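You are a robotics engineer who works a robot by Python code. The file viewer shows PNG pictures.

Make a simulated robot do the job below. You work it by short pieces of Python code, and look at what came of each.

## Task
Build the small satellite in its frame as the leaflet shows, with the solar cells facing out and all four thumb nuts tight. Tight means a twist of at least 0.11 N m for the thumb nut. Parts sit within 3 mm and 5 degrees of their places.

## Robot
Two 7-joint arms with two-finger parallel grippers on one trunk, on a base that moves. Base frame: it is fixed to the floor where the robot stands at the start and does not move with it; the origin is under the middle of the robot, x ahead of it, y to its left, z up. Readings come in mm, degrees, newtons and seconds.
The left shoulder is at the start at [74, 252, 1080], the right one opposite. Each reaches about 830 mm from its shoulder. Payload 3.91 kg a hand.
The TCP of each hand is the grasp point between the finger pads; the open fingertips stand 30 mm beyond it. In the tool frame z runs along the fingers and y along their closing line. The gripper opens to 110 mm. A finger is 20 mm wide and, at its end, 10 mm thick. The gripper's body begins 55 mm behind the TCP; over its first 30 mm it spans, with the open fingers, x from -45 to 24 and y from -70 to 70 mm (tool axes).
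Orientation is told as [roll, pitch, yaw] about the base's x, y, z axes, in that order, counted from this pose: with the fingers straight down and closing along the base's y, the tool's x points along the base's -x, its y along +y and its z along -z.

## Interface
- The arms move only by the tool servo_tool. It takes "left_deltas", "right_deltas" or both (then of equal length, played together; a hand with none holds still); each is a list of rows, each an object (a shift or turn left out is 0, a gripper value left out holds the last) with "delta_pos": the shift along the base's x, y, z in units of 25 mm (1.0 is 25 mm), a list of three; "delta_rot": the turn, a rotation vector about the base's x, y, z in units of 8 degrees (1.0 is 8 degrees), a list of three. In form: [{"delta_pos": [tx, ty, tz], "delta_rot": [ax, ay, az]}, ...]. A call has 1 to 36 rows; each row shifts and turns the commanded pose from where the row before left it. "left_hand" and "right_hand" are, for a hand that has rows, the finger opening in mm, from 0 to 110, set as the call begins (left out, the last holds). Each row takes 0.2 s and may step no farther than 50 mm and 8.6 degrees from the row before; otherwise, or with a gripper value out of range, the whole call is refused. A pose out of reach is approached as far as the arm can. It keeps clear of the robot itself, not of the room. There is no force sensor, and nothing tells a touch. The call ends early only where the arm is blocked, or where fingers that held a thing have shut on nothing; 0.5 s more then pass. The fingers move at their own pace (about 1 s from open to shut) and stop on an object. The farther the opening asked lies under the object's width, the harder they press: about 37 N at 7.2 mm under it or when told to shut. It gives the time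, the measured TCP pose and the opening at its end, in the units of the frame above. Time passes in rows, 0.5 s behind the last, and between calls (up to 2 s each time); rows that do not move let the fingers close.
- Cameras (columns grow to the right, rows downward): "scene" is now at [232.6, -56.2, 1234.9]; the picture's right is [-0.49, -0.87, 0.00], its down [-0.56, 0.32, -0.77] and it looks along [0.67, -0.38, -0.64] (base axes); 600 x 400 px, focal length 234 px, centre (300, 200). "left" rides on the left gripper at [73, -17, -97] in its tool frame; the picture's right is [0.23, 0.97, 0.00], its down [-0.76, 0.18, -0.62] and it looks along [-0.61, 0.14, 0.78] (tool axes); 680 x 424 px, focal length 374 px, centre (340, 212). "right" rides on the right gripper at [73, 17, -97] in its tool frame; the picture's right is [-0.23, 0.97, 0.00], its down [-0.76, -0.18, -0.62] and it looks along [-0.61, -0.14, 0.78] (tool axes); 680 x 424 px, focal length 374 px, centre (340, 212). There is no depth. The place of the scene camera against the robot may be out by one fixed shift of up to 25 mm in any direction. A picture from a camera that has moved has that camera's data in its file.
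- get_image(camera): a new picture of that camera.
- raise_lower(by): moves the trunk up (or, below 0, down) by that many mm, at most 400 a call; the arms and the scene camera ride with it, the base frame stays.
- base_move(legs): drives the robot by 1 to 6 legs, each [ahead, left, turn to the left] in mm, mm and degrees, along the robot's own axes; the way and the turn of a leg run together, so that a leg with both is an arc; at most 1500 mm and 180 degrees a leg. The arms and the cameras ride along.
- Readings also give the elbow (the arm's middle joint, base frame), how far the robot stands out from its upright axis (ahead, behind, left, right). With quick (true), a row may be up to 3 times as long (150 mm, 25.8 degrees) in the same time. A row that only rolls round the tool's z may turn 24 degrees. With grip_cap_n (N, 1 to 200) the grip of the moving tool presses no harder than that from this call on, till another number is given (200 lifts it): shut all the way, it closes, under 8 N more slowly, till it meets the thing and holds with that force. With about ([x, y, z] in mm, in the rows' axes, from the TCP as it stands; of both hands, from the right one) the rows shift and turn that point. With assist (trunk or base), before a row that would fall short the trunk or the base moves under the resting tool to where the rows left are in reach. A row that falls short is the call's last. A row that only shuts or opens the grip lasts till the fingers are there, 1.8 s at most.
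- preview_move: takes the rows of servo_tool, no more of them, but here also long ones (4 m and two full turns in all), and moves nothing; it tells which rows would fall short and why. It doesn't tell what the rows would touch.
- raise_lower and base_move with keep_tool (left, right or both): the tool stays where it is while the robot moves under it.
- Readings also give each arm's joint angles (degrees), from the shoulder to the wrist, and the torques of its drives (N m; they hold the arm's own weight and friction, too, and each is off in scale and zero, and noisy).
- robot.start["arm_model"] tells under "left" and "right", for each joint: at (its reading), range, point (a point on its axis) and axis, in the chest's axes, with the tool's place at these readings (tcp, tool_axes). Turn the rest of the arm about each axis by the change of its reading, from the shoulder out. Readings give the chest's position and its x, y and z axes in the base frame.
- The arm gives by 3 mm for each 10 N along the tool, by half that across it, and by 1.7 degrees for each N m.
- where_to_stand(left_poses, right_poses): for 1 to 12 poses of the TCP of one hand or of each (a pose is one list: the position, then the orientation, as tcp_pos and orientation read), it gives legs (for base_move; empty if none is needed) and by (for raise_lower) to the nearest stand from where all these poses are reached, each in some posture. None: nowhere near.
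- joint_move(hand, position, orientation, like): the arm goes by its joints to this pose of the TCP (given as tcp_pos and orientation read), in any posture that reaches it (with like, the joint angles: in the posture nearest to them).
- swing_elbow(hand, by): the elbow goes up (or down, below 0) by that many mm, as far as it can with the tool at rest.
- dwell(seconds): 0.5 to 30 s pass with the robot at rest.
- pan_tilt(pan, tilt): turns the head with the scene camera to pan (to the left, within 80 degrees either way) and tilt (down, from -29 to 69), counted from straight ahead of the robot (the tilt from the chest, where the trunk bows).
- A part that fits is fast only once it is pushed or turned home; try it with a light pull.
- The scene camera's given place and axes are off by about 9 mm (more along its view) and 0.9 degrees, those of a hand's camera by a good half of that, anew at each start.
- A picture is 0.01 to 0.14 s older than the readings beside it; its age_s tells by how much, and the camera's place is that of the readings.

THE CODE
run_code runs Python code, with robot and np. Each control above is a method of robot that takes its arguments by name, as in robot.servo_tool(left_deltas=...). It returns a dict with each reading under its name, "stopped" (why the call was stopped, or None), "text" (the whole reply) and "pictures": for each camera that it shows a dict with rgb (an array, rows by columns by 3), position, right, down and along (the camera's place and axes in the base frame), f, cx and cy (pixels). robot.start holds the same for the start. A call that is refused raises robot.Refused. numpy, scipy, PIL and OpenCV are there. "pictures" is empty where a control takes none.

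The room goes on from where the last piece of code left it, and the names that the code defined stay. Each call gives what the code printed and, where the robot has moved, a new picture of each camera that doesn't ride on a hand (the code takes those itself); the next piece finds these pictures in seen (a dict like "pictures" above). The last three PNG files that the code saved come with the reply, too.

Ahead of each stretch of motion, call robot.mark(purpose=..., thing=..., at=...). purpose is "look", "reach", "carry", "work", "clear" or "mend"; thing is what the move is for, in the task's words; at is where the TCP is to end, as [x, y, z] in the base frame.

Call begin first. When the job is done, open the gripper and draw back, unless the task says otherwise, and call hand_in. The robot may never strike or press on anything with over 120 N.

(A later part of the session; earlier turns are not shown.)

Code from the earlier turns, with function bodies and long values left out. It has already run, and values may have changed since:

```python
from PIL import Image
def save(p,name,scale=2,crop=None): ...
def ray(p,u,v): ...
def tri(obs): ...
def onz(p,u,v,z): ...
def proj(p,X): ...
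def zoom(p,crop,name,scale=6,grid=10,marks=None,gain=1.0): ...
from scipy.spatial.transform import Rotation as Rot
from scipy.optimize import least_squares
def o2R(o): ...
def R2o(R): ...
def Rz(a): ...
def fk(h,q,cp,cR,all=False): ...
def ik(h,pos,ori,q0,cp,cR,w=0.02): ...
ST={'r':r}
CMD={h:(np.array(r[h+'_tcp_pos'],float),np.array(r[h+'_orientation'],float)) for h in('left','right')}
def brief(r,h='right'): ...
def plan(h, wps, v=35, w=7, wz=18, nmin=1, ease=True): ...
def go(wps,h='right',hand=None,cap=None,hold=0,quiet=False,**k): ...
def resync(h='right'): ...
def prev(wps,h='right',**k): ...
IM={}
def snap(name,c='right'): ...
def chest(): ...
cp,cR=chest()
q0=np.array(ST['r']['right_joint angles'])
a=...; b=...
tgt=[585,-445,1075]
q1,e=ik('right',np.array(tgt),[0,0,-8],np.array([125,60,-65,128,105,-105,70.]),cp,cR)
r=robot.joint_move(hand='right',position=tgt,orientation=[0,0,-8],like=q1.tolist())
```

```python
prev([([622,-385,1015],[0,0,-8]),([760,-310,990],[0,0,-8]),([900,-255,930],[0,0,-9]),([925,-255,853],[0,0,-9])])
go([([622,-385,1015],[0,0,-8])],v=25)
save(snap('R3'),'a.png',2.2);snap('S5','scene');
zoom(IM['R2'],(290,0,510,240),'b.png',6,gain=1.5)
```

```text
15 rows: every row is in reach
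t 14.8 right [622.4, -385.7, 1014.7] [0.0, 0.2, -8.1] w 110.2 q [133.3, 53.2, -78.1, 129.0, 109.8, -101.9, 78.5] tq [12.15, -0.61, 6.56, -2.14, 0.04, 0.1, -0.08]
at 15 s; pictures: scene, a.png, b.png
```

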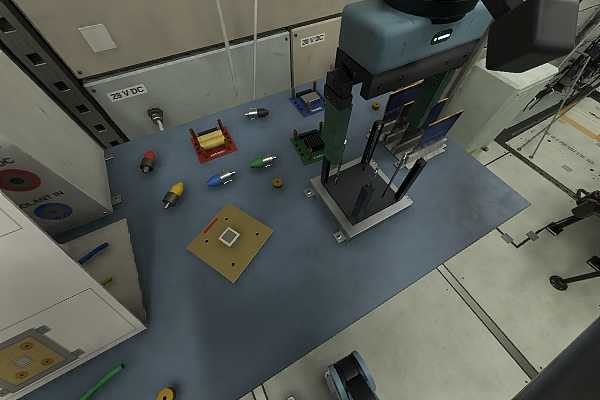

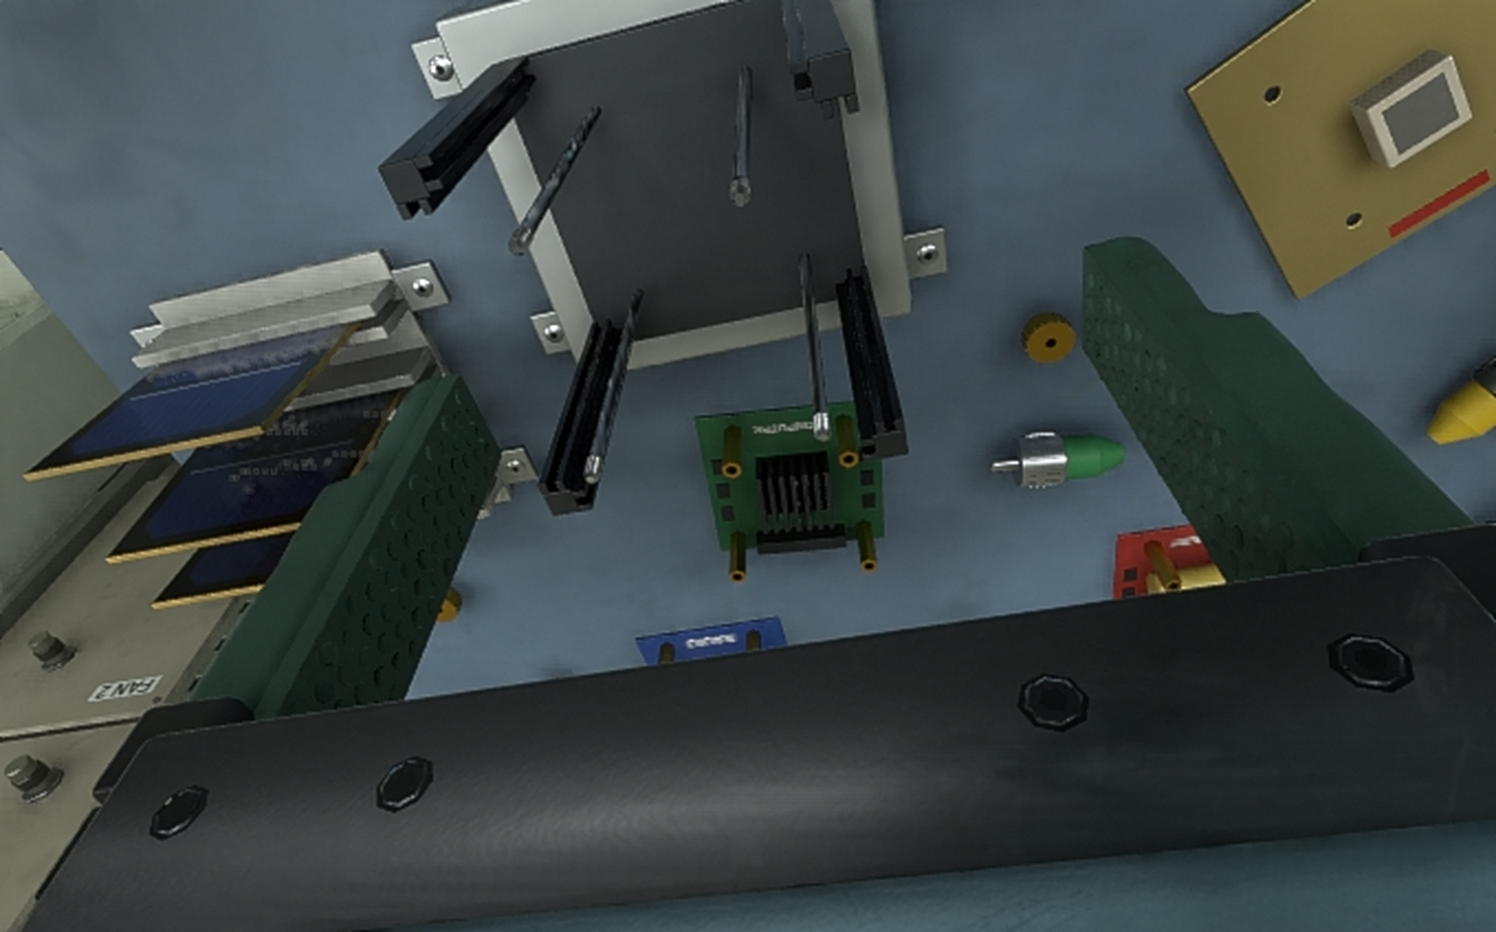

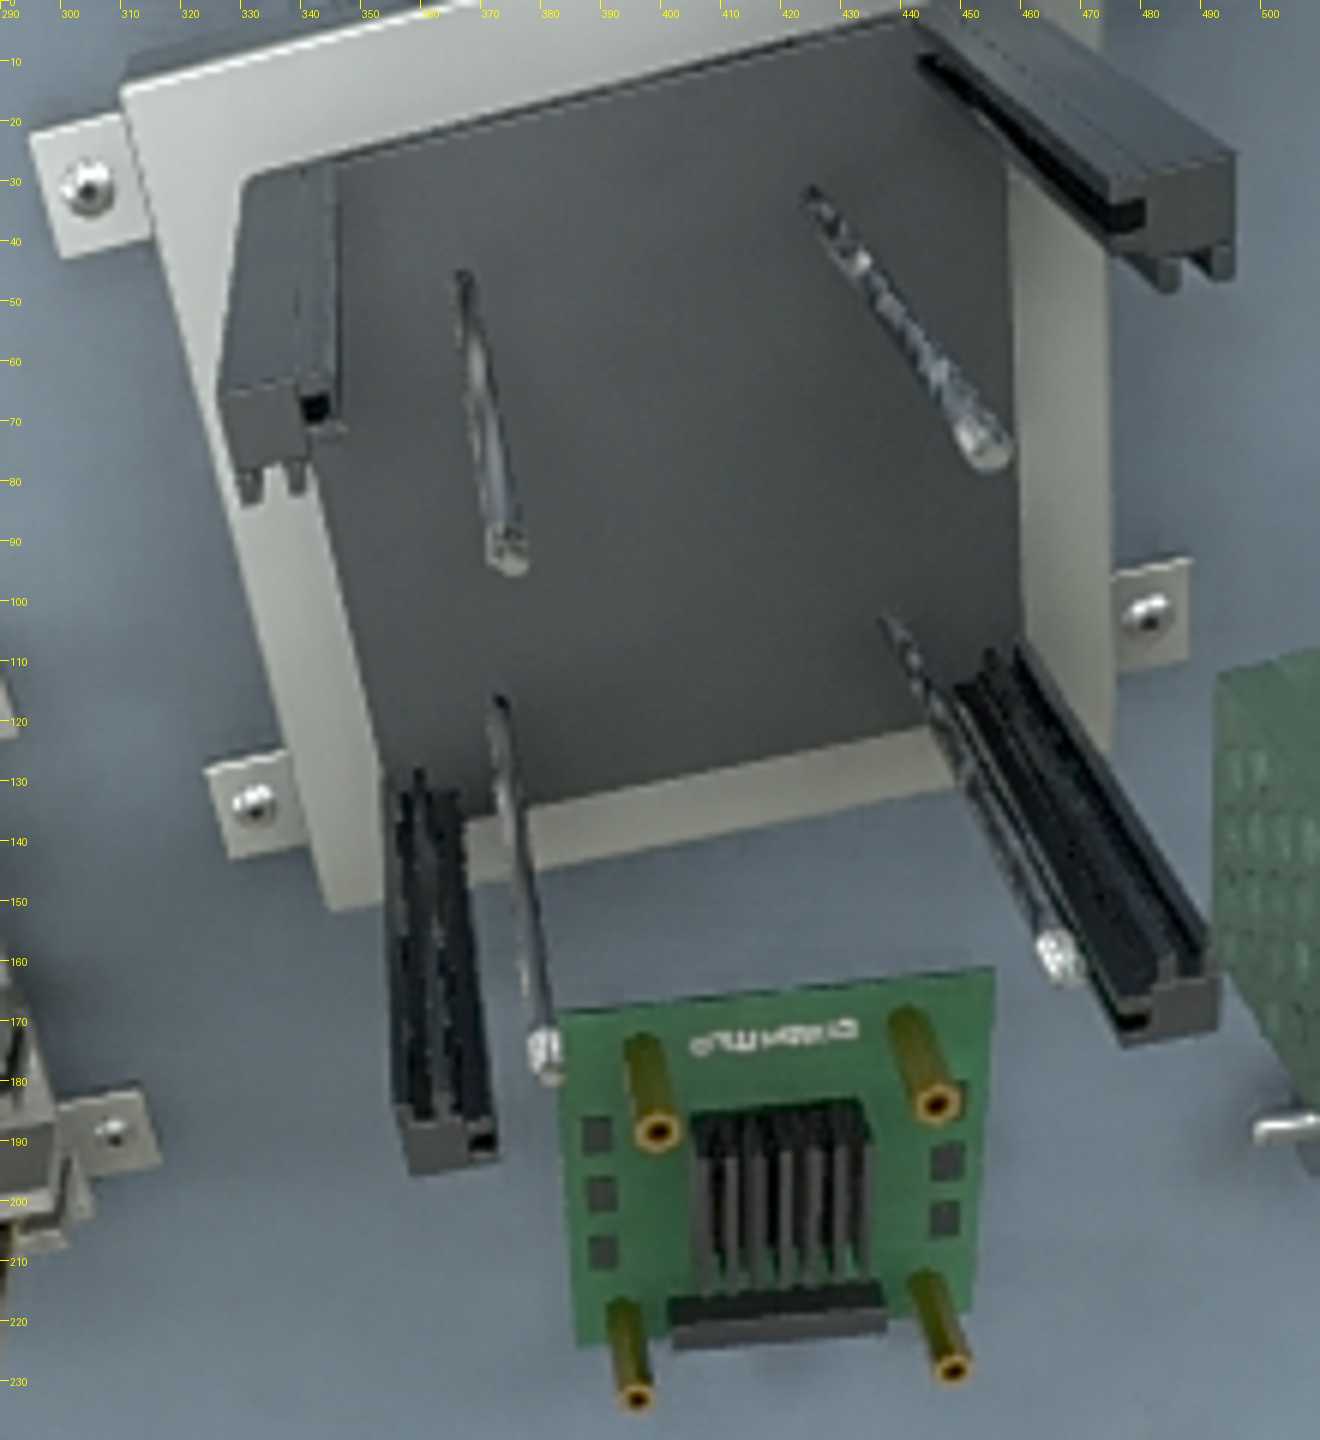

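```python
import time
def snap(name,c='right',n=4):
    L=[robot.get_image(camera=c)['pictures'][c] for i in range(n)]
    p=dict(L[-1]);p['rgb']=np.mean([x['rgb'] for x in L],0);h=c if c!='scene' else 'right';q=ST['r']
    p['spread']=np.ptp([x['position'] for x in L],axis=0)
    p['tcp']=np.array(q[h+'_tcp_pos']);p['ori']=np.array(q[h+'_orientation']);p['w']=q[h+'_width'];p['q']=q[h+'_joint angles'];p['cmd']=np.r_[CMD[h][0],CMD[h][1]]
    IM[name]=p;return p
t=time.time(); old=IM['R3']; p=snap('R3'); snap('S5','scene'); print(time.time()-t, p['spread'], old['position'], p['position'], np.std(old['rgb']-p['rgb']))
for n in ['R0','R1','R2','R3']:
    p=IM[n];R=o2R(p['ori']);print((R.T@(p['position']-p['tcp'])).round(2),(R.T@p['along']).round(4),(R.T@p['right']).round(4))
zoom(IM['R3'],(160,0,440,250),'a.png',5,gain=1.6)
zoom(IM['S5'],(300,0,600,200),'b.png',5,gain=1.5)
zoom(IM['R3'],(290,140,530,280),'c.png',6,gain=1.3)
```

```text
1.450047492980957 [0. 0. 0.] [ 553.1 -358.9 1111.3] [ 553.1 -358.9 1111.3] 1.954877622483171
[ 71.83  15.11 -96.43] [-0.6084 -0.1406  0.781 ] [-0.2263  0.974  -0.001 ]
[ 72.31  14.92 -97.2 ] [-0.6074 -0.1405  0.7818] [-0.227   0.9739 -0.0013]
[ 73.56  17.05 -96.97] [-0.6035 -0.1422  0.7844] [-0.2276  0.9739  0.0015]
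[ 72.72  16.77 -96.35] [-0.6066 -0.1404  0.7825] [-2.259e-01  9.741e-01 -4.000e-04]
at 15 s; pictures: a.png, b.png, c.png
```

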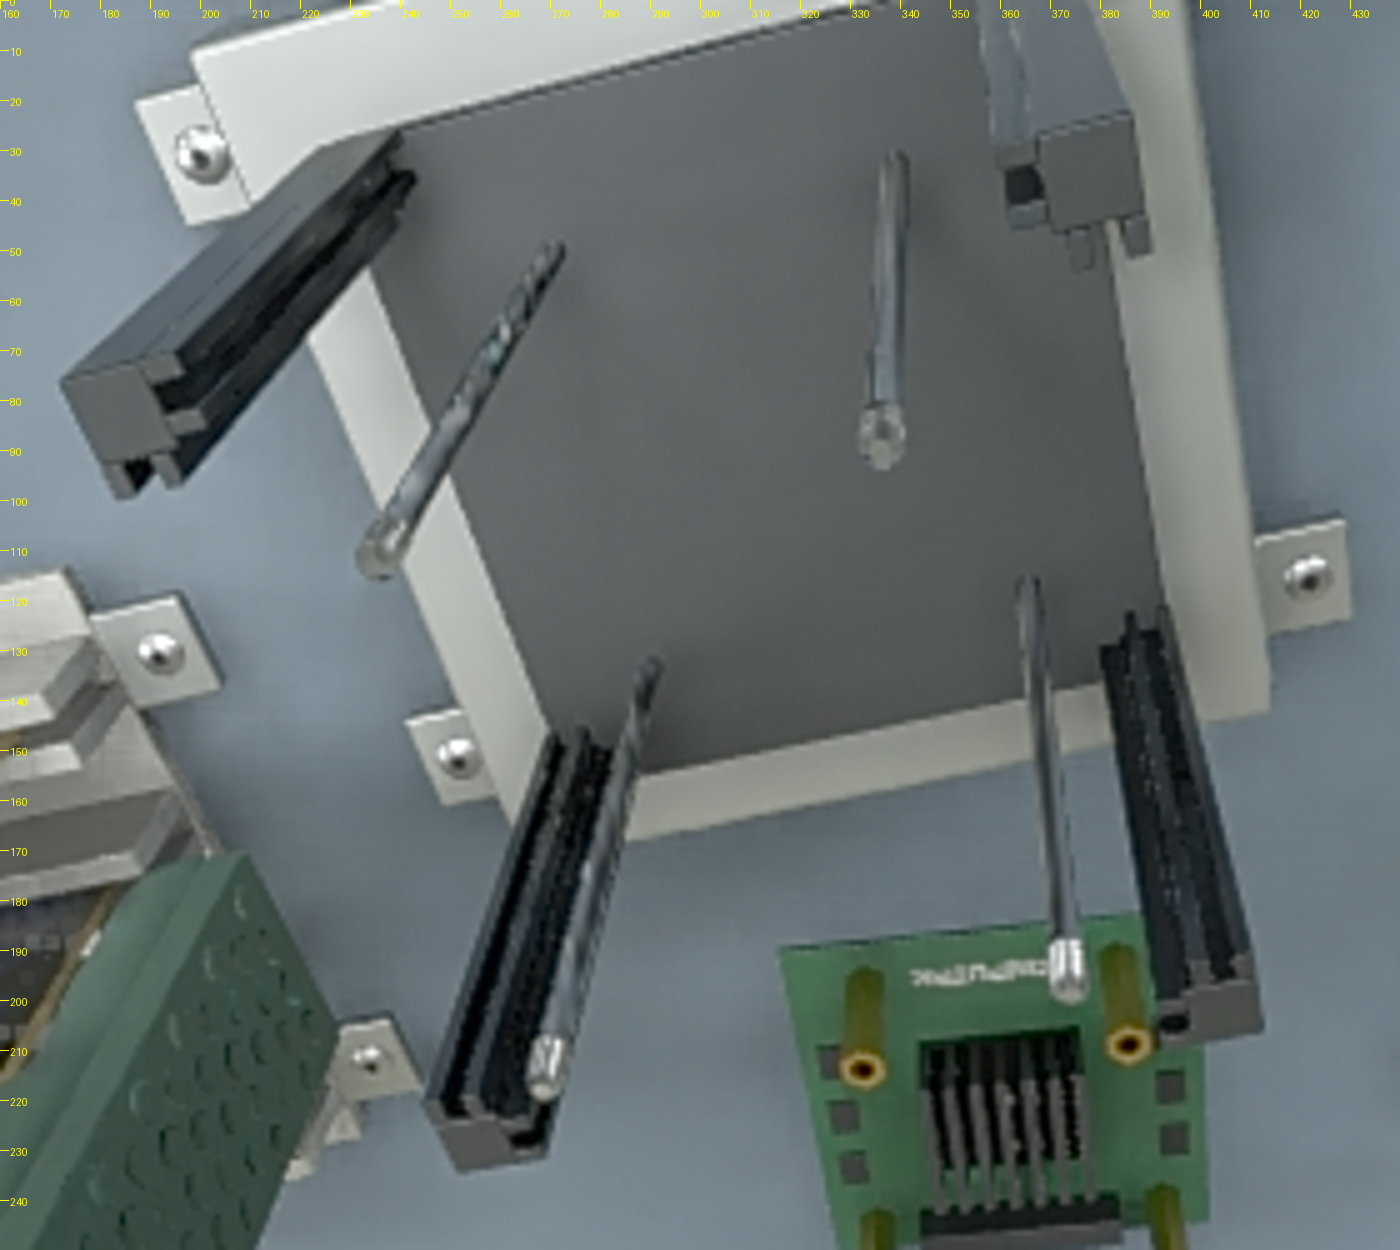

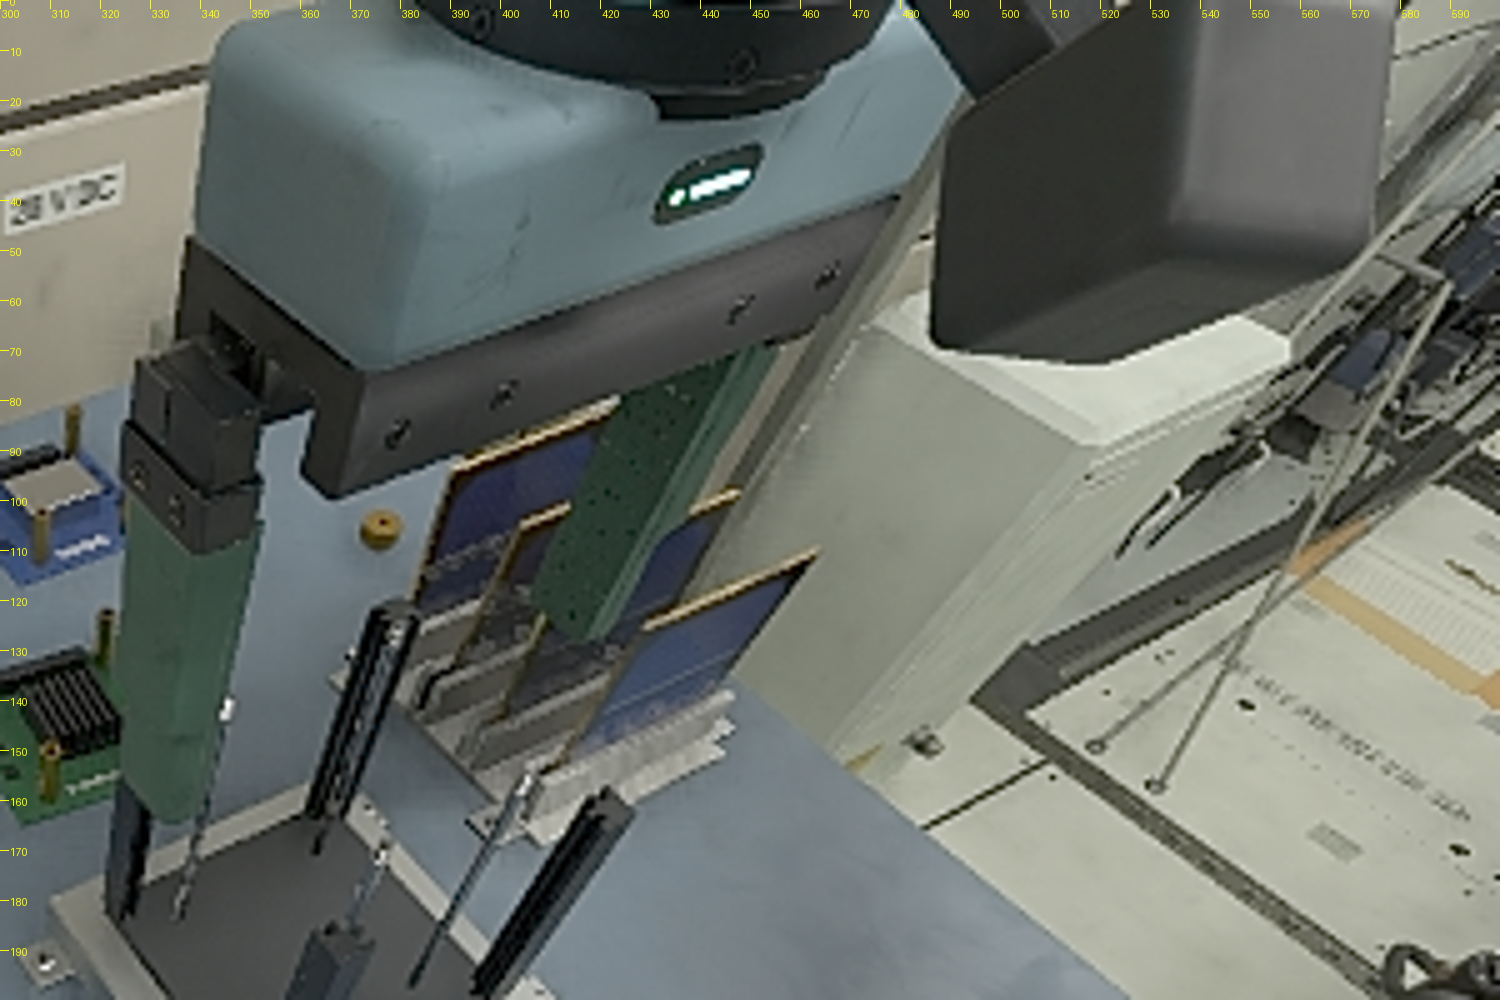

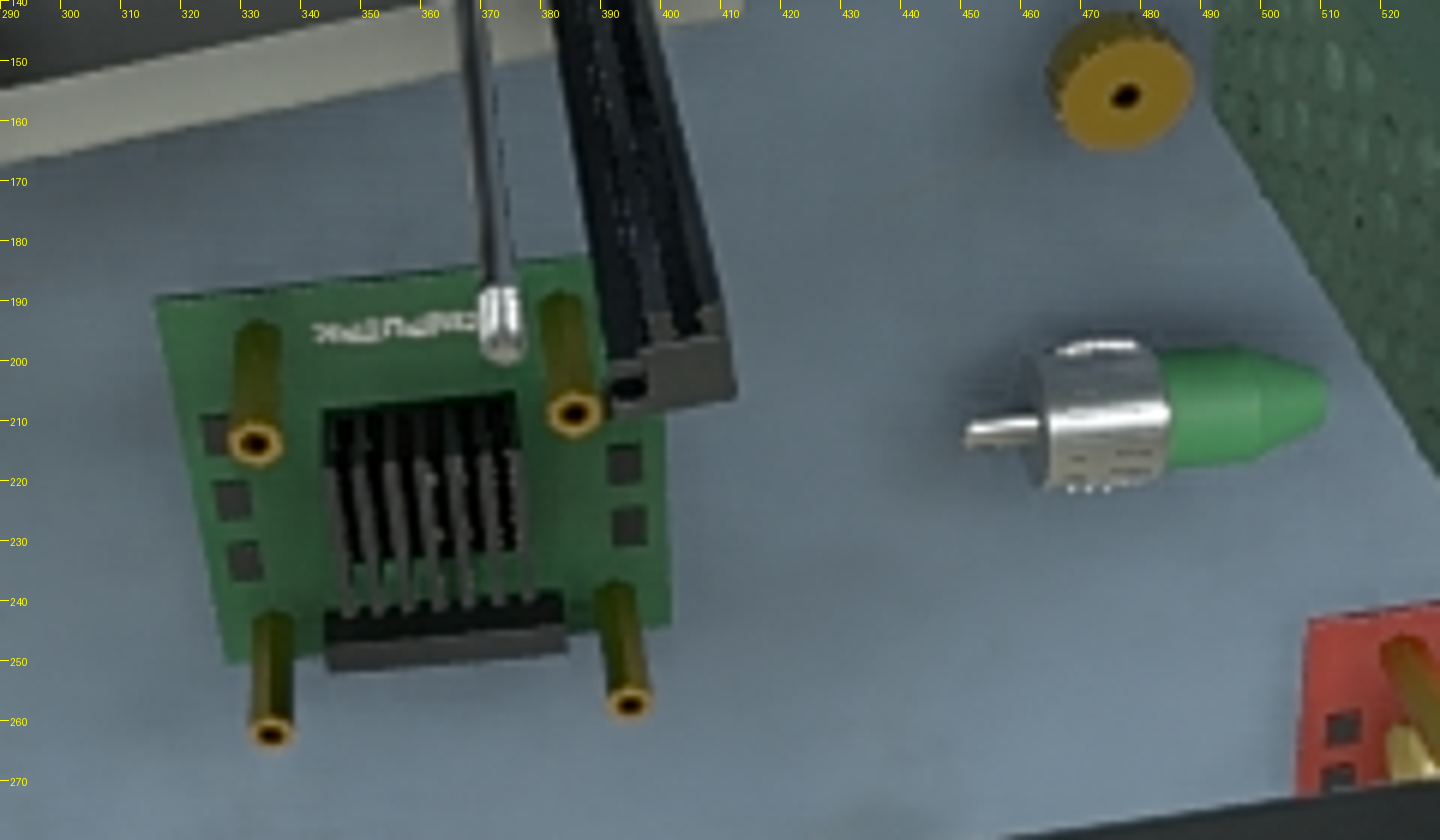

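```python
go([([775,-320,985],[0,0,-8])],v=30,hand=90)
save(snap('R4'),'a.png',2.2);snap('S6','scene')
go([([905,-256,905],[0,0,-9])],v=30,hand=72)
save(snap('R5'),'b.png',2.2);snap('S7','scene')
def he(names):
  for n in names:
    p=IM[n];R=o2R(p['ori']);Rc=np.c_[p['right'],p['down'],p['along']]
    print(n,(R.T@(p['position']-p['tcp'])).round(2),Rot.from_matrix(R.T@Rc).as_rotvec(degrees=True).round(2))
he(['R0','R1','R2','R3','R4','R5'])
```

```text
t 16.4 right [775.4, -320.1, 984.9] [0.0, 0.0, -8.0] w 89.9 q [128.4, 30.2, -83.5, 96.4, 97.5, -99.3, 66.9] tq [17.54, 0.59, 7.87, -0.65, -0.12, 0.08, -0.08]  
t 18.0 right [904.3, -255.6, 905.3] [0.1, 0.1, -9.1] w 72.0 q [121.8, 5.1, -88.1, 52.8, 89.5, -91.9, 48.5] tq [21.09, 0.78, 5.73, -0.09, -0.11, 0.04, -0.09]  
R0 [ 71.83  15.11 -96.43] [-27.53 -34.56  98.7 ]
R1 [ 72.31  14.92 -97.2 ] [-27.49 -34.5   98.76]
R2 [ 73.56  17.05 -96.97] [-27.16 -34.39  98.79]
R3 [ 72.72  16.77 -96.35] [-27.41 -34.46  98.69]
R4 [ 72.41  16.58 -96.8 ] [-27.23 -34.47  98.81]
R5 [ 72.59  16.02 -97.65] [-27.38 -34.31  98.82]
at 18 s; pictures: scene, a.png, b.png
```

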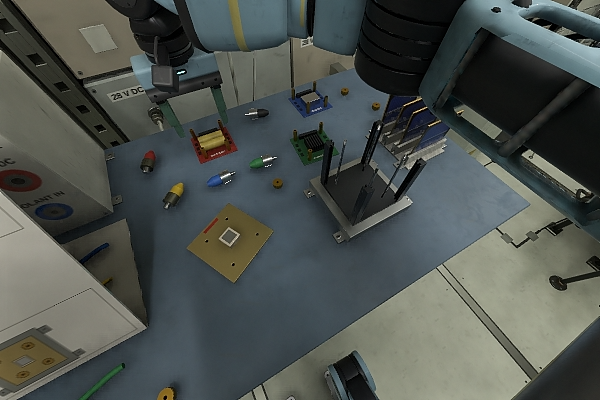

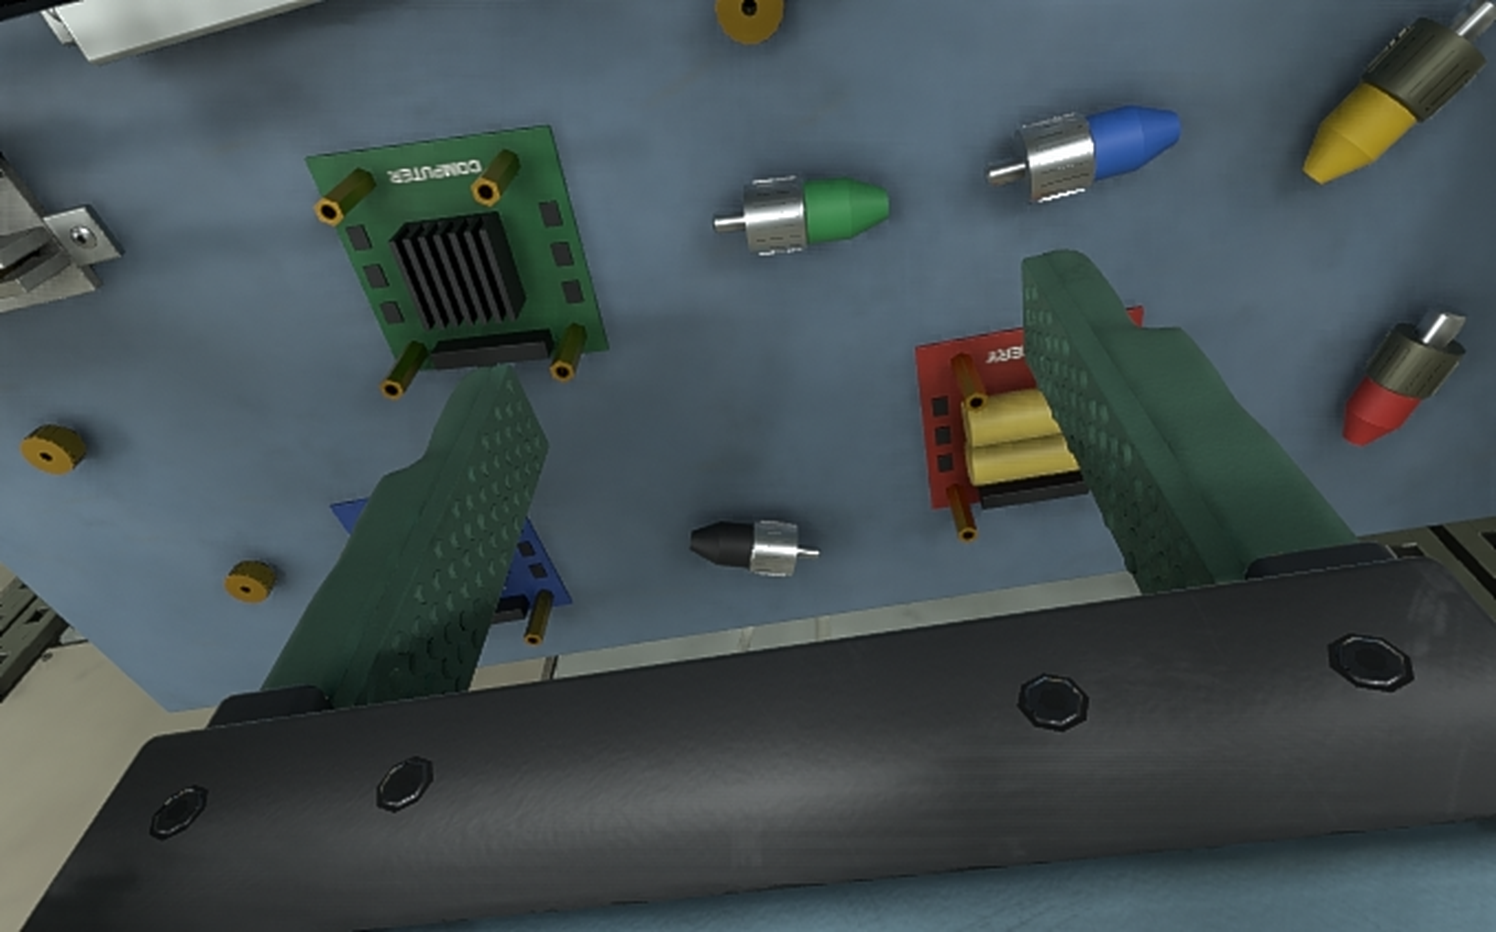

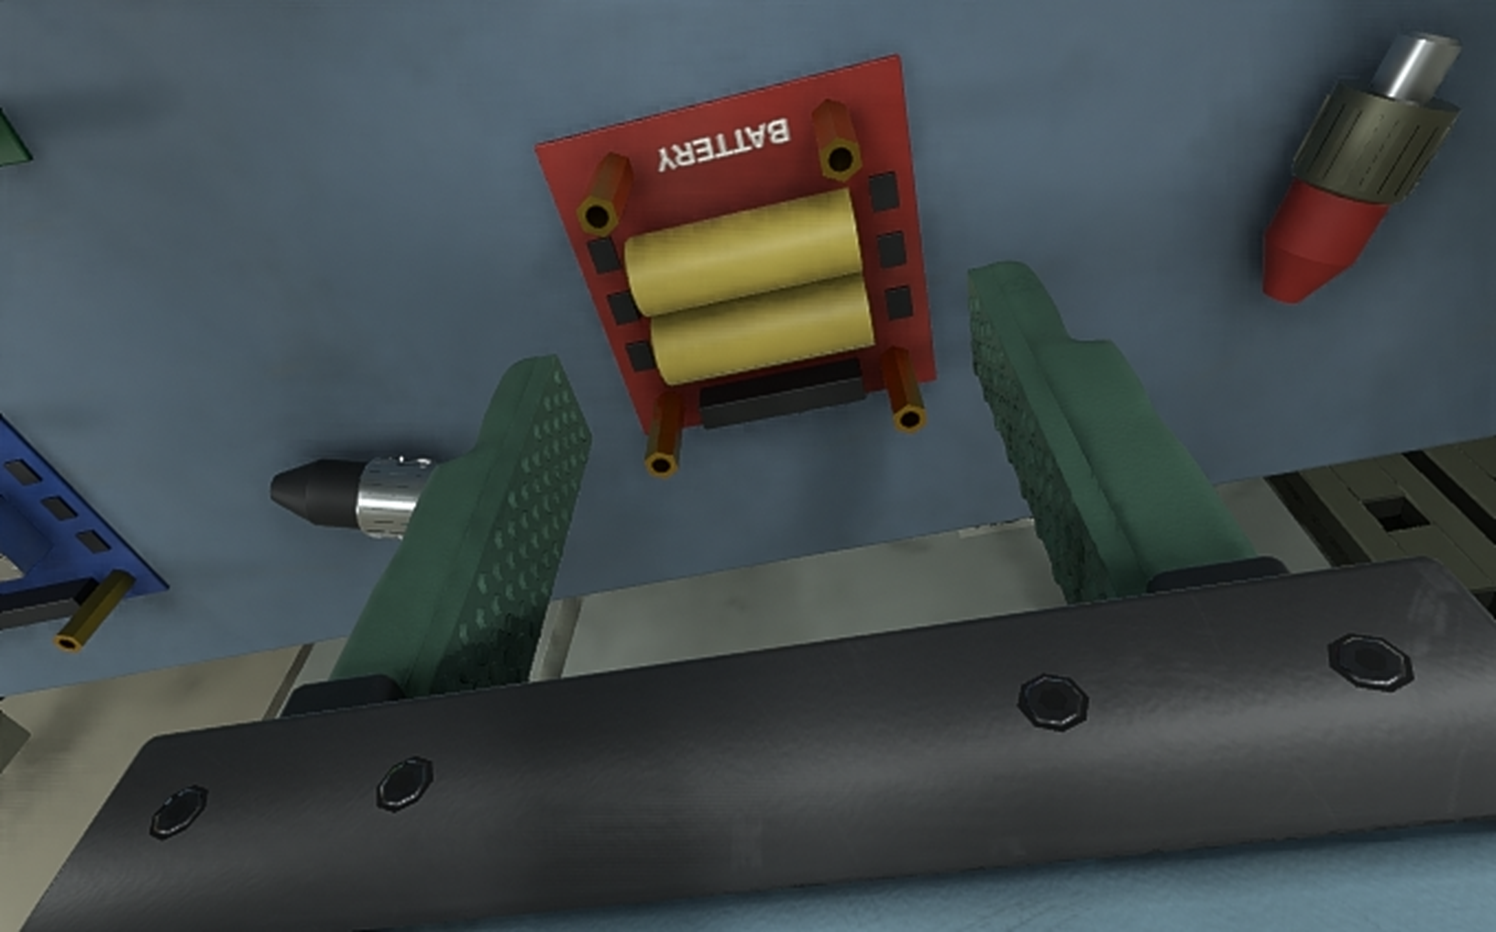

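```python
from scipy import ndimage as ndi
def gray(p): return np.asarray(p['rgb'],float)@np.array([.5,.4,.1])
def blob(p,u,v,r=3,frac=0.5):
    # centre of a dark hole
    g=gray(p);S=8
    for it in range(2):
        a=np.arange(-r*S,r*S+1)/S;U,V=np.meshgrid(u+a,v+a)
        G=ndi.map_coordinates(g,[V-.5,U-.5],order=3,mode='nearest');D=np.hypot(U-u,V-v)
        Gm=np.where(D<r*0.5,G,999);i=np.unravel_index(Gm.argmin(),G.shape);lo=G[i]
        hi=max(np.median(G[(D>k)&(D<k+0.6)]) for k in np.arange(0.8,r,0.3))
        lab,_=ndi.label((G<lo+frac*(hi-lo))&(D<r));m=lab==lab[i]
        u,v=U[m].mean(),V[m].mean()
    return u,v,2*np.sqrt(m.sum()/np.pi)/S
OBS={}
def add(n,d,s=1,o=(0,0),hole=0,sig=None):
    for k,(u,v) in d.items():
        u,v=u/s+o[0],v/s+o[1];sg=sig or 0.4
        if hole:
            a,b,dd=blob(IM[n],u,v,hole)
            if np.hypot(a-u,b-v)>max(0.9,hole*.3): print('big shift',n,k,round(a-u,1),round(b-v,1))
            else: u,v=a,b;sg=sig or 0.2
        OBS[(n,k)]=(u,v,sg)
add('R0',dict(gFL=(433.8,226.4),gBL=(431.2,253),gBR=(397,252.6),nut2=(485.8,204.8),nut3=(331.6,283.8),bFL=(392,280.3),bFR=(366.6,281.8),railFR=(388,173.3),railFL=(473.3,167),railBL=(464.7,230.8),railBR=(389.3,235.3),stBR=(374.3,200.7),stBL=(456.3,194.7)))
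add('R0',dict(f1a=(659,157),f1b=(661,222),f3a=(1298,463),f3b=(1293,510),f4a=(679,502),f4b=(682,555)),6,(250,100))
add('R1',dict(gFL=(581.7,46.5),gBL=(573.5,96.5),gBR=(525.2,102.3),gFR=(539.7,51.8),nut3=(431,171.5),nut4=(403.6,126.8),rBR=(659.4,147.5),bFR=(480.5,157.5),bBR=(476.5,191.5)),hole=3)
add('R1',dict(railBR=(548,17.7),stBR=(496.8,15)))
add('R2',dict(gFR=(399.8,188.4),gFL=(446,183.8),gBR=(396.2,233.1),gBL=(449,228.3),nut3=(313.5,288),bFR=(359,280.7),bFL=(397,275)),hole=3)
add('R2',dict(lid1=(618,41),lid2=(646,89.7)),hole=5,sig=0.6)
add('R2',dict(stBR=(330,912),f1a=(29,135),f1b=(62,260),f3a=(1191,559),f3b=(1188,658),f4a=(205,769),f4b=(230,859),railFR=(218,393),railFL=(1236,150),railBL=(1217,1030),railBR=(411,1177),tFL=(991,455),tFR=(510,562),tBL=(1066,973),tBR=(551,1073),oFL=(812,194),oFR=(463,277),oBL=(889,620),oBR=(498,701)),6,(290,0))
add('R3',dict(gFR=(332.7,213.8),gFL=(385.7,208.8),gBR=(335.2,262.3),gBL=(395,257.3),nut2=(477.7,155.9),rFR=(533.5,266)),hole=3.5)
add('R3',dict(lid1=(578.5,43),lid2=(615.5,99.7)),hole=5,sig=0.6)
add('R3',dict(stBL=(1270,711),f1a=(135,101),f1b=(189,226),f3a=(1345,517),f3b=(1352,617),f4a=(405,721),f4b=(443,806),railFR=(62,381),railFL=(1131,112),railBL=(1264,1029),railBR=(459,1171),tFL=(884,452),tFR=(377,562),tBL=(1069,990),tBR=(542,1088),oFL=(896,160),oFR=(553,250),oBL=(1029,584),oBR=(652,663)),5,(160,0))
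add('R4',dict(gFR=(329,210),gFL=(486,191),gBR=(391,390),gBL=(562,372),nut2=(750,7),nut4=(45,456),nut3=(245,589),bBL=(534,638),rFR=(976,402),rBR=(967,535)),2.2,hole=4.5)
add('R5',dict(rFR=(597,215),rFL=(840,159),rBR=(661,464),rBL=(910,418),bBL=(68,643)),2.2,hole=7)
HE0=(np.array([72.7,16.5,-96.9]),Rot.from_rotvec([-27.35,-34.43,98.77],degrees=True).as_matrix())
def Rc_(p): 
    return Rot.from_matrix(np.c_[p['right'],p['down'],p['along']]).as_matrix()
def toolpose(p,mode):
    if mode=='tcp': return p['tcp'],o2R(p['ori'])
    if mode=='cmd': return (p['cmd'][:3],o2R(p['cmd'][3:])) if 'cmd' in p else toolpose(p,'tcp')
    if mode=='cam':
        R=Rc_(p)@HE0[1].T;return p['position']-R@HE0[0],R
    a,b=toolpose(p,'tcp'),toolpose(p,'cam')
    return (a[0]+b[0])/2,Rot.from_matrix([a[1],b[1]]).mean().as_matrix()
rv=lambda x:Rot.from_rotvec(x,degrees=True).as_matrix()
F=374.5
def pj(c,R,X,f=None):
    d=(np.asarray(X)-c)@R;return np.array([340,212])+(f or F)*d[...,:2]/d[...,2:]
def BA(mode,names=None,sp=0.5,sr=0.12,st=4,fitf=False,verbose=True,fing=None):
    ob={k:v for k,v in OBS.items() if names is None or k[0] in names}
    ims=sorted({k[0] for k in ob});pts=sorted({k[1] for k in ob if sum(kk[1]==k[1] for kk in ob)>1})
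    ob={k:v for k,v in ob.items() if k[1] in pts}
    X0=[tri([(IM[n],*ob[(n,k)][:2]) for n in ims if (n,k) in ob])[0] for k in pts]
    TP=[toolpose(IM[n],mode) for n in ims];ii=np.array([ims.index(k[0]) for k in ob]);jj=np.array([pts.index(k[1]) for k in ob]);uv=np.array(list(ob.values()))
    W=np.array([[1/(sp*(4 if n in('R0','R1') else 1))]*3+[1/(sr*(2 if n in('R0','R1') else 1))]*3 for n in ims]);N=len(ims)
    def cams(x):
        t=HE0[0]+x[:3];R=rv(x[3:6])@HE0[1];D=x[7:7+6*N].reshape(-1,6)
        return [(a+d[:3]+rv(d[3:])@b@t,rv(d[3:])@b@R) for (a,b),d in zip(TP,D)],(t,R),D
    def res(x):
        C,H,D=cams(x);X=x[7+6*N:].reshape(-1,3)
        c=np.array([a for a,b in C])[ii];R=np.array([b for a,b in C])[ii]
        d=np.einsum('ni,nij->nj',X[jj]-c,R);e=(np.array([340,212])+(F+x[6])*d[:,:2]/d[:,2:]-uv[:,:2])/uv[:,2:]
        return np.r_[e.ravel(),(D*W).ravel(),x[:3]/st,x[3:6]/0.6,x[6]/(5 if fitf else 0.001),fing(H) if fing else []]
    s=least_squares(res,np.r_[np.zeros(7+6*N),np.ravel(X0)],loss='soft_l1',f_scale=2,x_scale='jac')
    C,H,D=cams(s.x);e=s.fun[:2*len(ob)].reshape(-1,2)*uv[:,2:]
    sd=np.sqrt(np.diag(np.linalg.inv(s.jac.T@s.jac)))
    print(mode,'cost',round(s.cost,1),'rms',e.std().round(2),'he',s.x[:7].round(2),'sd',sd[:7].round(2))
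    if verbose:
        for n,d in zip(ims,D):print('  ',n,d.round(2))
        print([(k,x.round(1)) for k,x in zip(ob,e) if np.linalg.norm(x)>0.9])
    return dict(zip(ims,C)),H,dict(zip(pts,s.x[7+6*N:].reshape(-1,3)))
np.set_printoptions(suppress=True,linewidth=160)
for m in ['tcp','cam','cmd','avg']: C,HE,X=BA(m,fitf=True)
for k,v in X.items():print(k,v.round(1))
ims=[zoom(IM[n],c,None,7,gain=1.5) for n,c in [('R3',(180,155,240,220)),('R4',(200,150,260,215)),('R5',(220,145,280,210)),('R3',(480,100,540,180)),('R4',(450,105,510,185)),('R5',(425,110,485,190))]]
def sheet(ims,name,cols=3):
    w=max(i.width for i in ims)+4;h=max(i.height for i in ims)+4
    S=Image.new('RGB',(w*cols,h*-(-len(ims)//cols)))
    for k,i in enumerate(ims):S.paste(i,(k%cols*w,k//cols*h))
    S.save(name)
sheet(ims,'a.png')
```

```text
big shift R1 bBR 0.5 1.6
big shift R4 bBL -0.5 1.4
tcp cost 19.1 rms 0.16 he [-0.34  0.12 -0.03  0.33  0.31 -0.12  1.28] sd [3.91 3.92 4.   0.32 0.26 0.23 3.17]
   R0 [-0.29  0.64 -0.24 -0.02 -0.29  0.  ]
   R1 [ 0.27 -0.52 -0.58 -0.03 -0.07  0.13]
   R2 [-0.26 -0.01  0.19 -0.04  0.11 -0.04]
   R3 [ 0.38 -0.02 -0.21 -0.04  0.01  0.06]
   R4 [-0.05  0.01  0.11 -0.01 -0.01  0.02]
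   R5 [-0.05  0.01 -0.04  0.1  -0.   -0.06]
[(('R0', 'f3b'), array([-0.8,  0.4]))]
cam cost 18.7 rms 0.16 he [-0.99  0.97 -0.1   0.24  0.32  0.08  0.34] sd [3.97 3.97 4.   0.32 0.26 0.23 3.2 ]
   R0 [-1.97  2.15 -0.56  0.   -0.1  -0.03]
   R1 [-0.91  0.3  -1.42 -0.03  0.11  0.14]
   R2 [ 0.29 -0.24  0.12 -0.03 -0.02 -0.03]
   R3 [-0.07 -0.06 -0.05 -0.04  0.07 -0.01]
   R4 [-0.    0.17  0.14 -0.   -0.04  0.06]
   R5 [-0.04 -0.01 -0.09  0.08  0.   -0.05]
[(('R0', 'f3b'), array([-0.8,  0.4]))]
cmd cost 22.2 rms 0.16 he [-0.63  0.37 -0.01  0.31  0.42  0.07  1.62] sd [3.93 3.93 4.   0.32 0.26 0.23 3.2 ]
   R0 [-1.38  1.34  0.34 -0.01 -0.39  0.04]
   R1 [-0.62 -0.61 -0.07 -0.03 -0.12  0.18]
   R2 [-0.09  0.13 -0.   -0.02  0.11 -0.01]
   R3 [ 0.22 -0.27 -0.2  -0.05  0.1  -0.01]
   R4 [ 0.3  -0.03  0.31 -0.04 -0.07  0.05]
   R5 [-0.3   0.12 -0.12  0.13  0.   -0.1 ]
[]
avg cost 17.9 rms 0.16 he [-0.69  0.56 -0.06  0.29  0.32 -0.02  0.78] sd [3.93 3.93 4.   0.32 0.26 0.23 3.16]
   R0 [-1.11  1.39 -0.39 -0.01 -0.19 -0.01]
   R1 [-0.32 -0.11 -0.99 -0.03  0.02  0.13]
   R2 [ 0.01 -0.13  0.15 -0.03  0.04 -0.04]
   R3 [ 0.15 -0.04 -0.13 -0.04  0.04  0.02]
   R4 [-0.03  0.09  0.13 -0.01 -0.02  0.04]
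   R5 [-0.05  0.   -0.07  0.09 -0.   -0.06]
[(('R0', 'f3b'), array([-0.8,  0.4]))]
bBL [ 935.7 -483.4  845.6]
bFL [ 877.3 -482.5  843.1]
bFR [ 867.7 -529.3  845.7]
f1a [ 567.  -481.4  821.2]
f1b [ 583.9 -484.1  820.7]
f3a [ 686.9 -336.6  823.2]
f3b [ 704.9 -338.8  820.7]
f4a [ 665.6 -495.7  820.9]
f4b [ 682.9 -498.2  820.4]
gBL [ 819.8 -405.   846. ]
gBR [ 805.5 -463.1  845.8]
gFL [ 758.3 -396.   846. ]
gFR [ 746.9 -442.4  845.8]
lid1 [ 681.6 -225.2  820.7]
lid2 [ 738.6 -196.9  819.1]
nut2 [ 743.5 -308.8  830.7]
nut3 [ 877.2 -599.6  829.5]
nut4 [ 790.3 -619.6  829.3]
oBL [ 671.2 -385.   841.9]
oBR [ 662.3 -444.2  842.4]
oFL [ 608.2 -382.3  843. ]
oFR [ 601.6 -429.5  843.9]
rBR [ 941.  -293.8  846.5]
rFR [ 881.  -278.3  846.4]
railBL [ 692.7 -367.8  935.9]
railBR [ 678.6 -467.2  935.9]
railFL [ 593.  -354.   936.4]
railFR [ 579.2 -453.2  936. ]
stBL [ 707.6 -356.   837.3]
stBR [ 690.3 -482.8  836.8]
tBL [ 670.6 -385.5  947.5]
tBR [ 661.5 -444.2  949. ]
tFL [ 609.  -382.7  947.3]
tFR [ 601.9 -430.   947.6]
at 18 s; pictures: a.png
```

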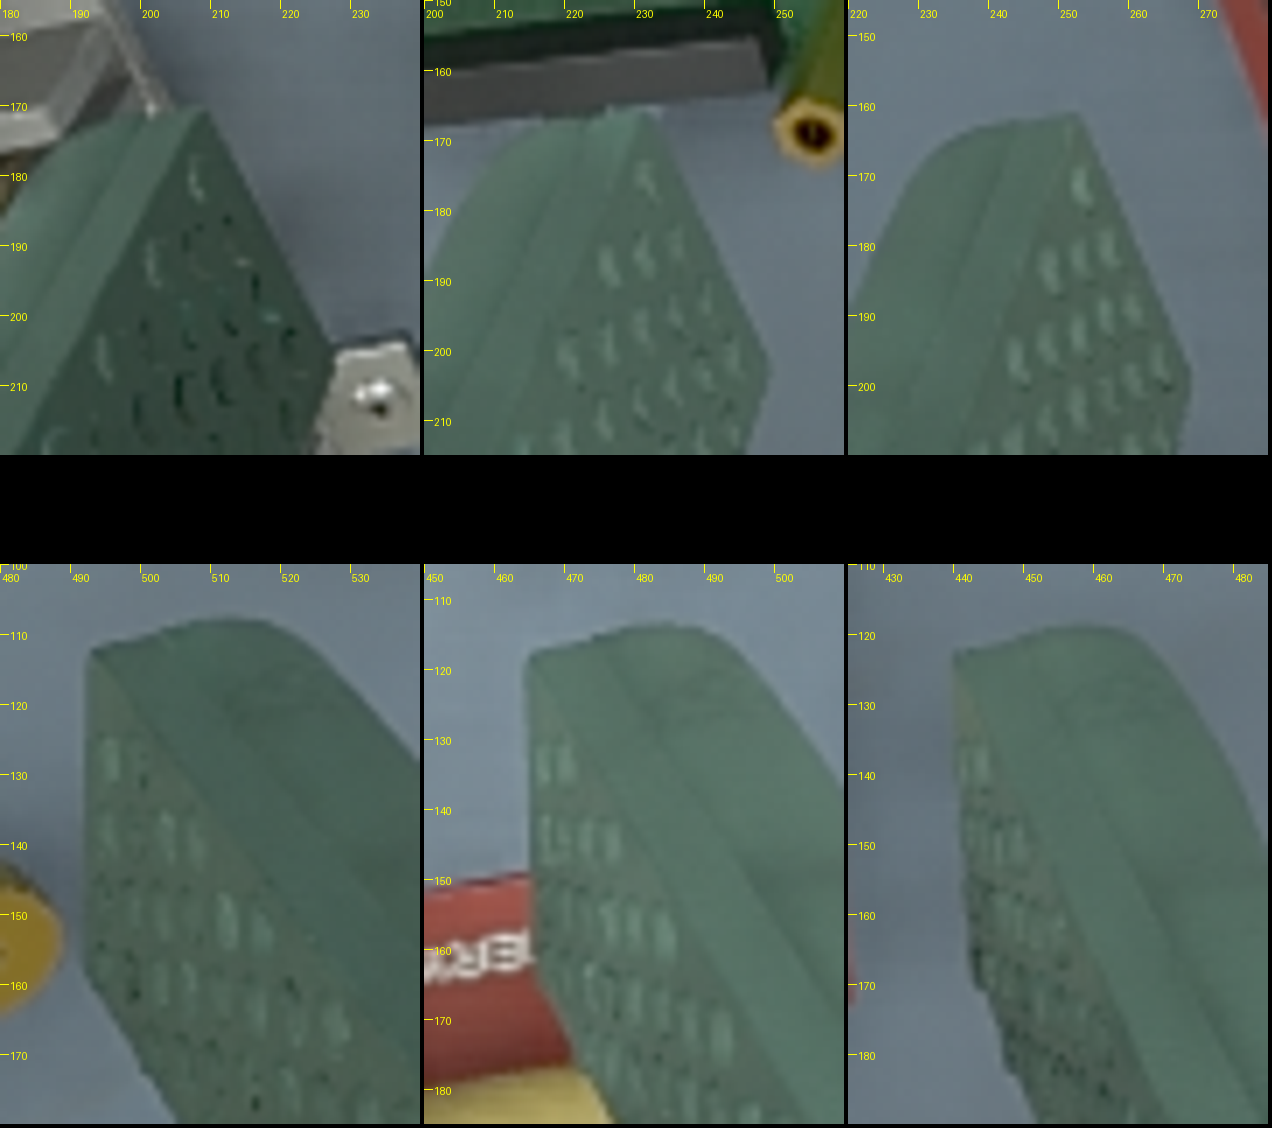

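```python
FO=[(110.2,1,-1,209.3,170.3),(110.2,-1,-1,227.8,206.5),(110.2,1,1,492.3,112),(110.2,-1,1,492,157.5),(89.9,1,-1,232,165.3),(89.9,-1,-1,249.6,202.3),(89.9,1,1,464.3,117.6),(72,1,-1,252.6,161),(72,-1,-1,269.3,198.6),(72,1,1,439.6,122.6),(72,-1,1,442.6,167)]
FO=np.array(FO)
def fres(H,a=10,d=0,zt=30):
    Xf=np.c_[FO[:,1]*a,FO[:,2]*(FO[:,0]/2+d),np.full(len(FO),zt)]
    return (pj(H[0],H[1],Xf)-FO[:,3:]).ravel()
s=least_squares(lambda x:fres((x[:3],HE[1]),x[3],x[4]),np.r_[HE[0],10,0]);print(s.x.round(2),s.fun.round(1))
s=least_squares(lambda x:fres((x[:3],HE[1]),x[3],0),np.r_[HE[0],10]);print(s.x.round(2),s.fun.round(1))
s=least_squares(lambda x:fres((x[:3],rv([x[4],0,x[5]])@HE[1]),x[3],0),np.r_[HE[0],10,0,0]);print(s.x.round(2),s.fun.round(1))
FA=s.x[3]
fing=lambda H:fres(H,FA)/0.6
C,HE,X=BA('avg',fing=fing)
for k,v in X.items():print(k,v.round(1),end='; ')
zoom(IM['R5'],(230,15,440,225),'a.png',6,gain=1.3)
```

```text
[  76.46   15.24 -100.47    9.66    0.99] [-0.4 -0.   0.3  0.4  0.2 -0.3 -0.4 -0.6  0.1  0.2  0.2  0.5 -0.2 -0.   0.3  0.2 -0.1  0.5 -0.1  0.   0.1 -0.8]
[ 74.88  14.92 -97.77   9.46] [-0.8  0.1 -0.1  0.5  0.7 -0.4  0.  -0.7  0.1  0.2  0.3  0.5 -0.3  0.   0.8  0.1  0.4  0.4 -0.7  0.2 -0.4 -0.7]
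[ 74.85  15.63 -97.63   9.47   0.3   -0.  ] [-0.8 -0.3 -0.1  0.1  0.8 -0.1  0.2 -0.2  0.1 -0.1  0.2  0.2 -0.3  0.3  0.7 -0.1  0.3  0.2 -0.7  0.4 -0.5 -0.4]
avg cost 23.0 rms 0.16 he [ 2.28 -1.25 -0.71  0.46  0.27 -0.08  0.  ] sd [0.37 0.41 0.32 0.14 0.15 0.09 0.  ]
   R0 [-1.25  1.85 -0.6   0.   -0.18 -0.  ]
   R1 [-0.11  0.1  -0.5  -0.02 -0.    0.13]
   R2 [ 0.06 -0.16  0.2  -0.03  0.03 -0.04]
   R3 [ 0.14 -0.12 -0.17 -0.04  0.03  0.01]
   R4 [-0.05  0.15  0.12 -0.   -0.02  0.04]
   R5 [-0.07  0.01 -0.08  0.09  0.   -0.06]
[(('R0', 'f3b'), array([-0.8,  0.4]))]
bBL [ 932.6 -485.2  847.3]; bFL [ 874.  -484.3  844.8]; bFR [ 864.5 -531.2  847.5]; f1a [ 563.7 -483.7  822.3]; f1b [ 580.6 -486.4  821.9]; f3a [ 683.6 -338.6  824. ]; f3b [ 701.6 -340.8  821.6]; f4a [ 662.4 -497.9  822.2]; f4b [ 679.7 -500.4  821.8]; gBL [ 816.6 -406.8  847.2]; gBR [ 802.3 -465.   847.3]; gFL [ 755.  -397.9  847.1]; gFR [ 743.6 -444.4  847.1]; lid1 [ 678.2 -227.1  821.1]; lid2 [ 735.2 -198.8  819.5]; nut2 [ 740.2 -310.7  831.5]; nut3 [ 874.1 -601.5  831.6]; nut4 [ 787.2 -621.7  831.3]; oBL [ 668.  -387.1  842.8]; oBR [ 659.  -446.3  843.6]; oFL [ 604.9 -384.4  843.8]; oFR [ 598.3 -431.7  844.9]; rBR [ 937.7 -295.4  847.5]; rFR [ 877.7 -280.   847.3]; railBL [ 689.5 -369.6  936.8]; railBR [ 675.5 -469.   937.1]; railFL [ 589.7 -355.9  937.1]; railFR [ 576.  -455.1  937. ]; stBL [ 704.3 -358.   838.3]; stBR [ 687.1 -484.9  838.1]; tBL [ 667.4 -387.3  948.4]; tBR [ 658.4 -446.1  950.1]; tFL [ 605.8 -384.5  948. ]; tFR [ 598.7 -431.9  948.5];
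at 18 s; pictures: a.png
```

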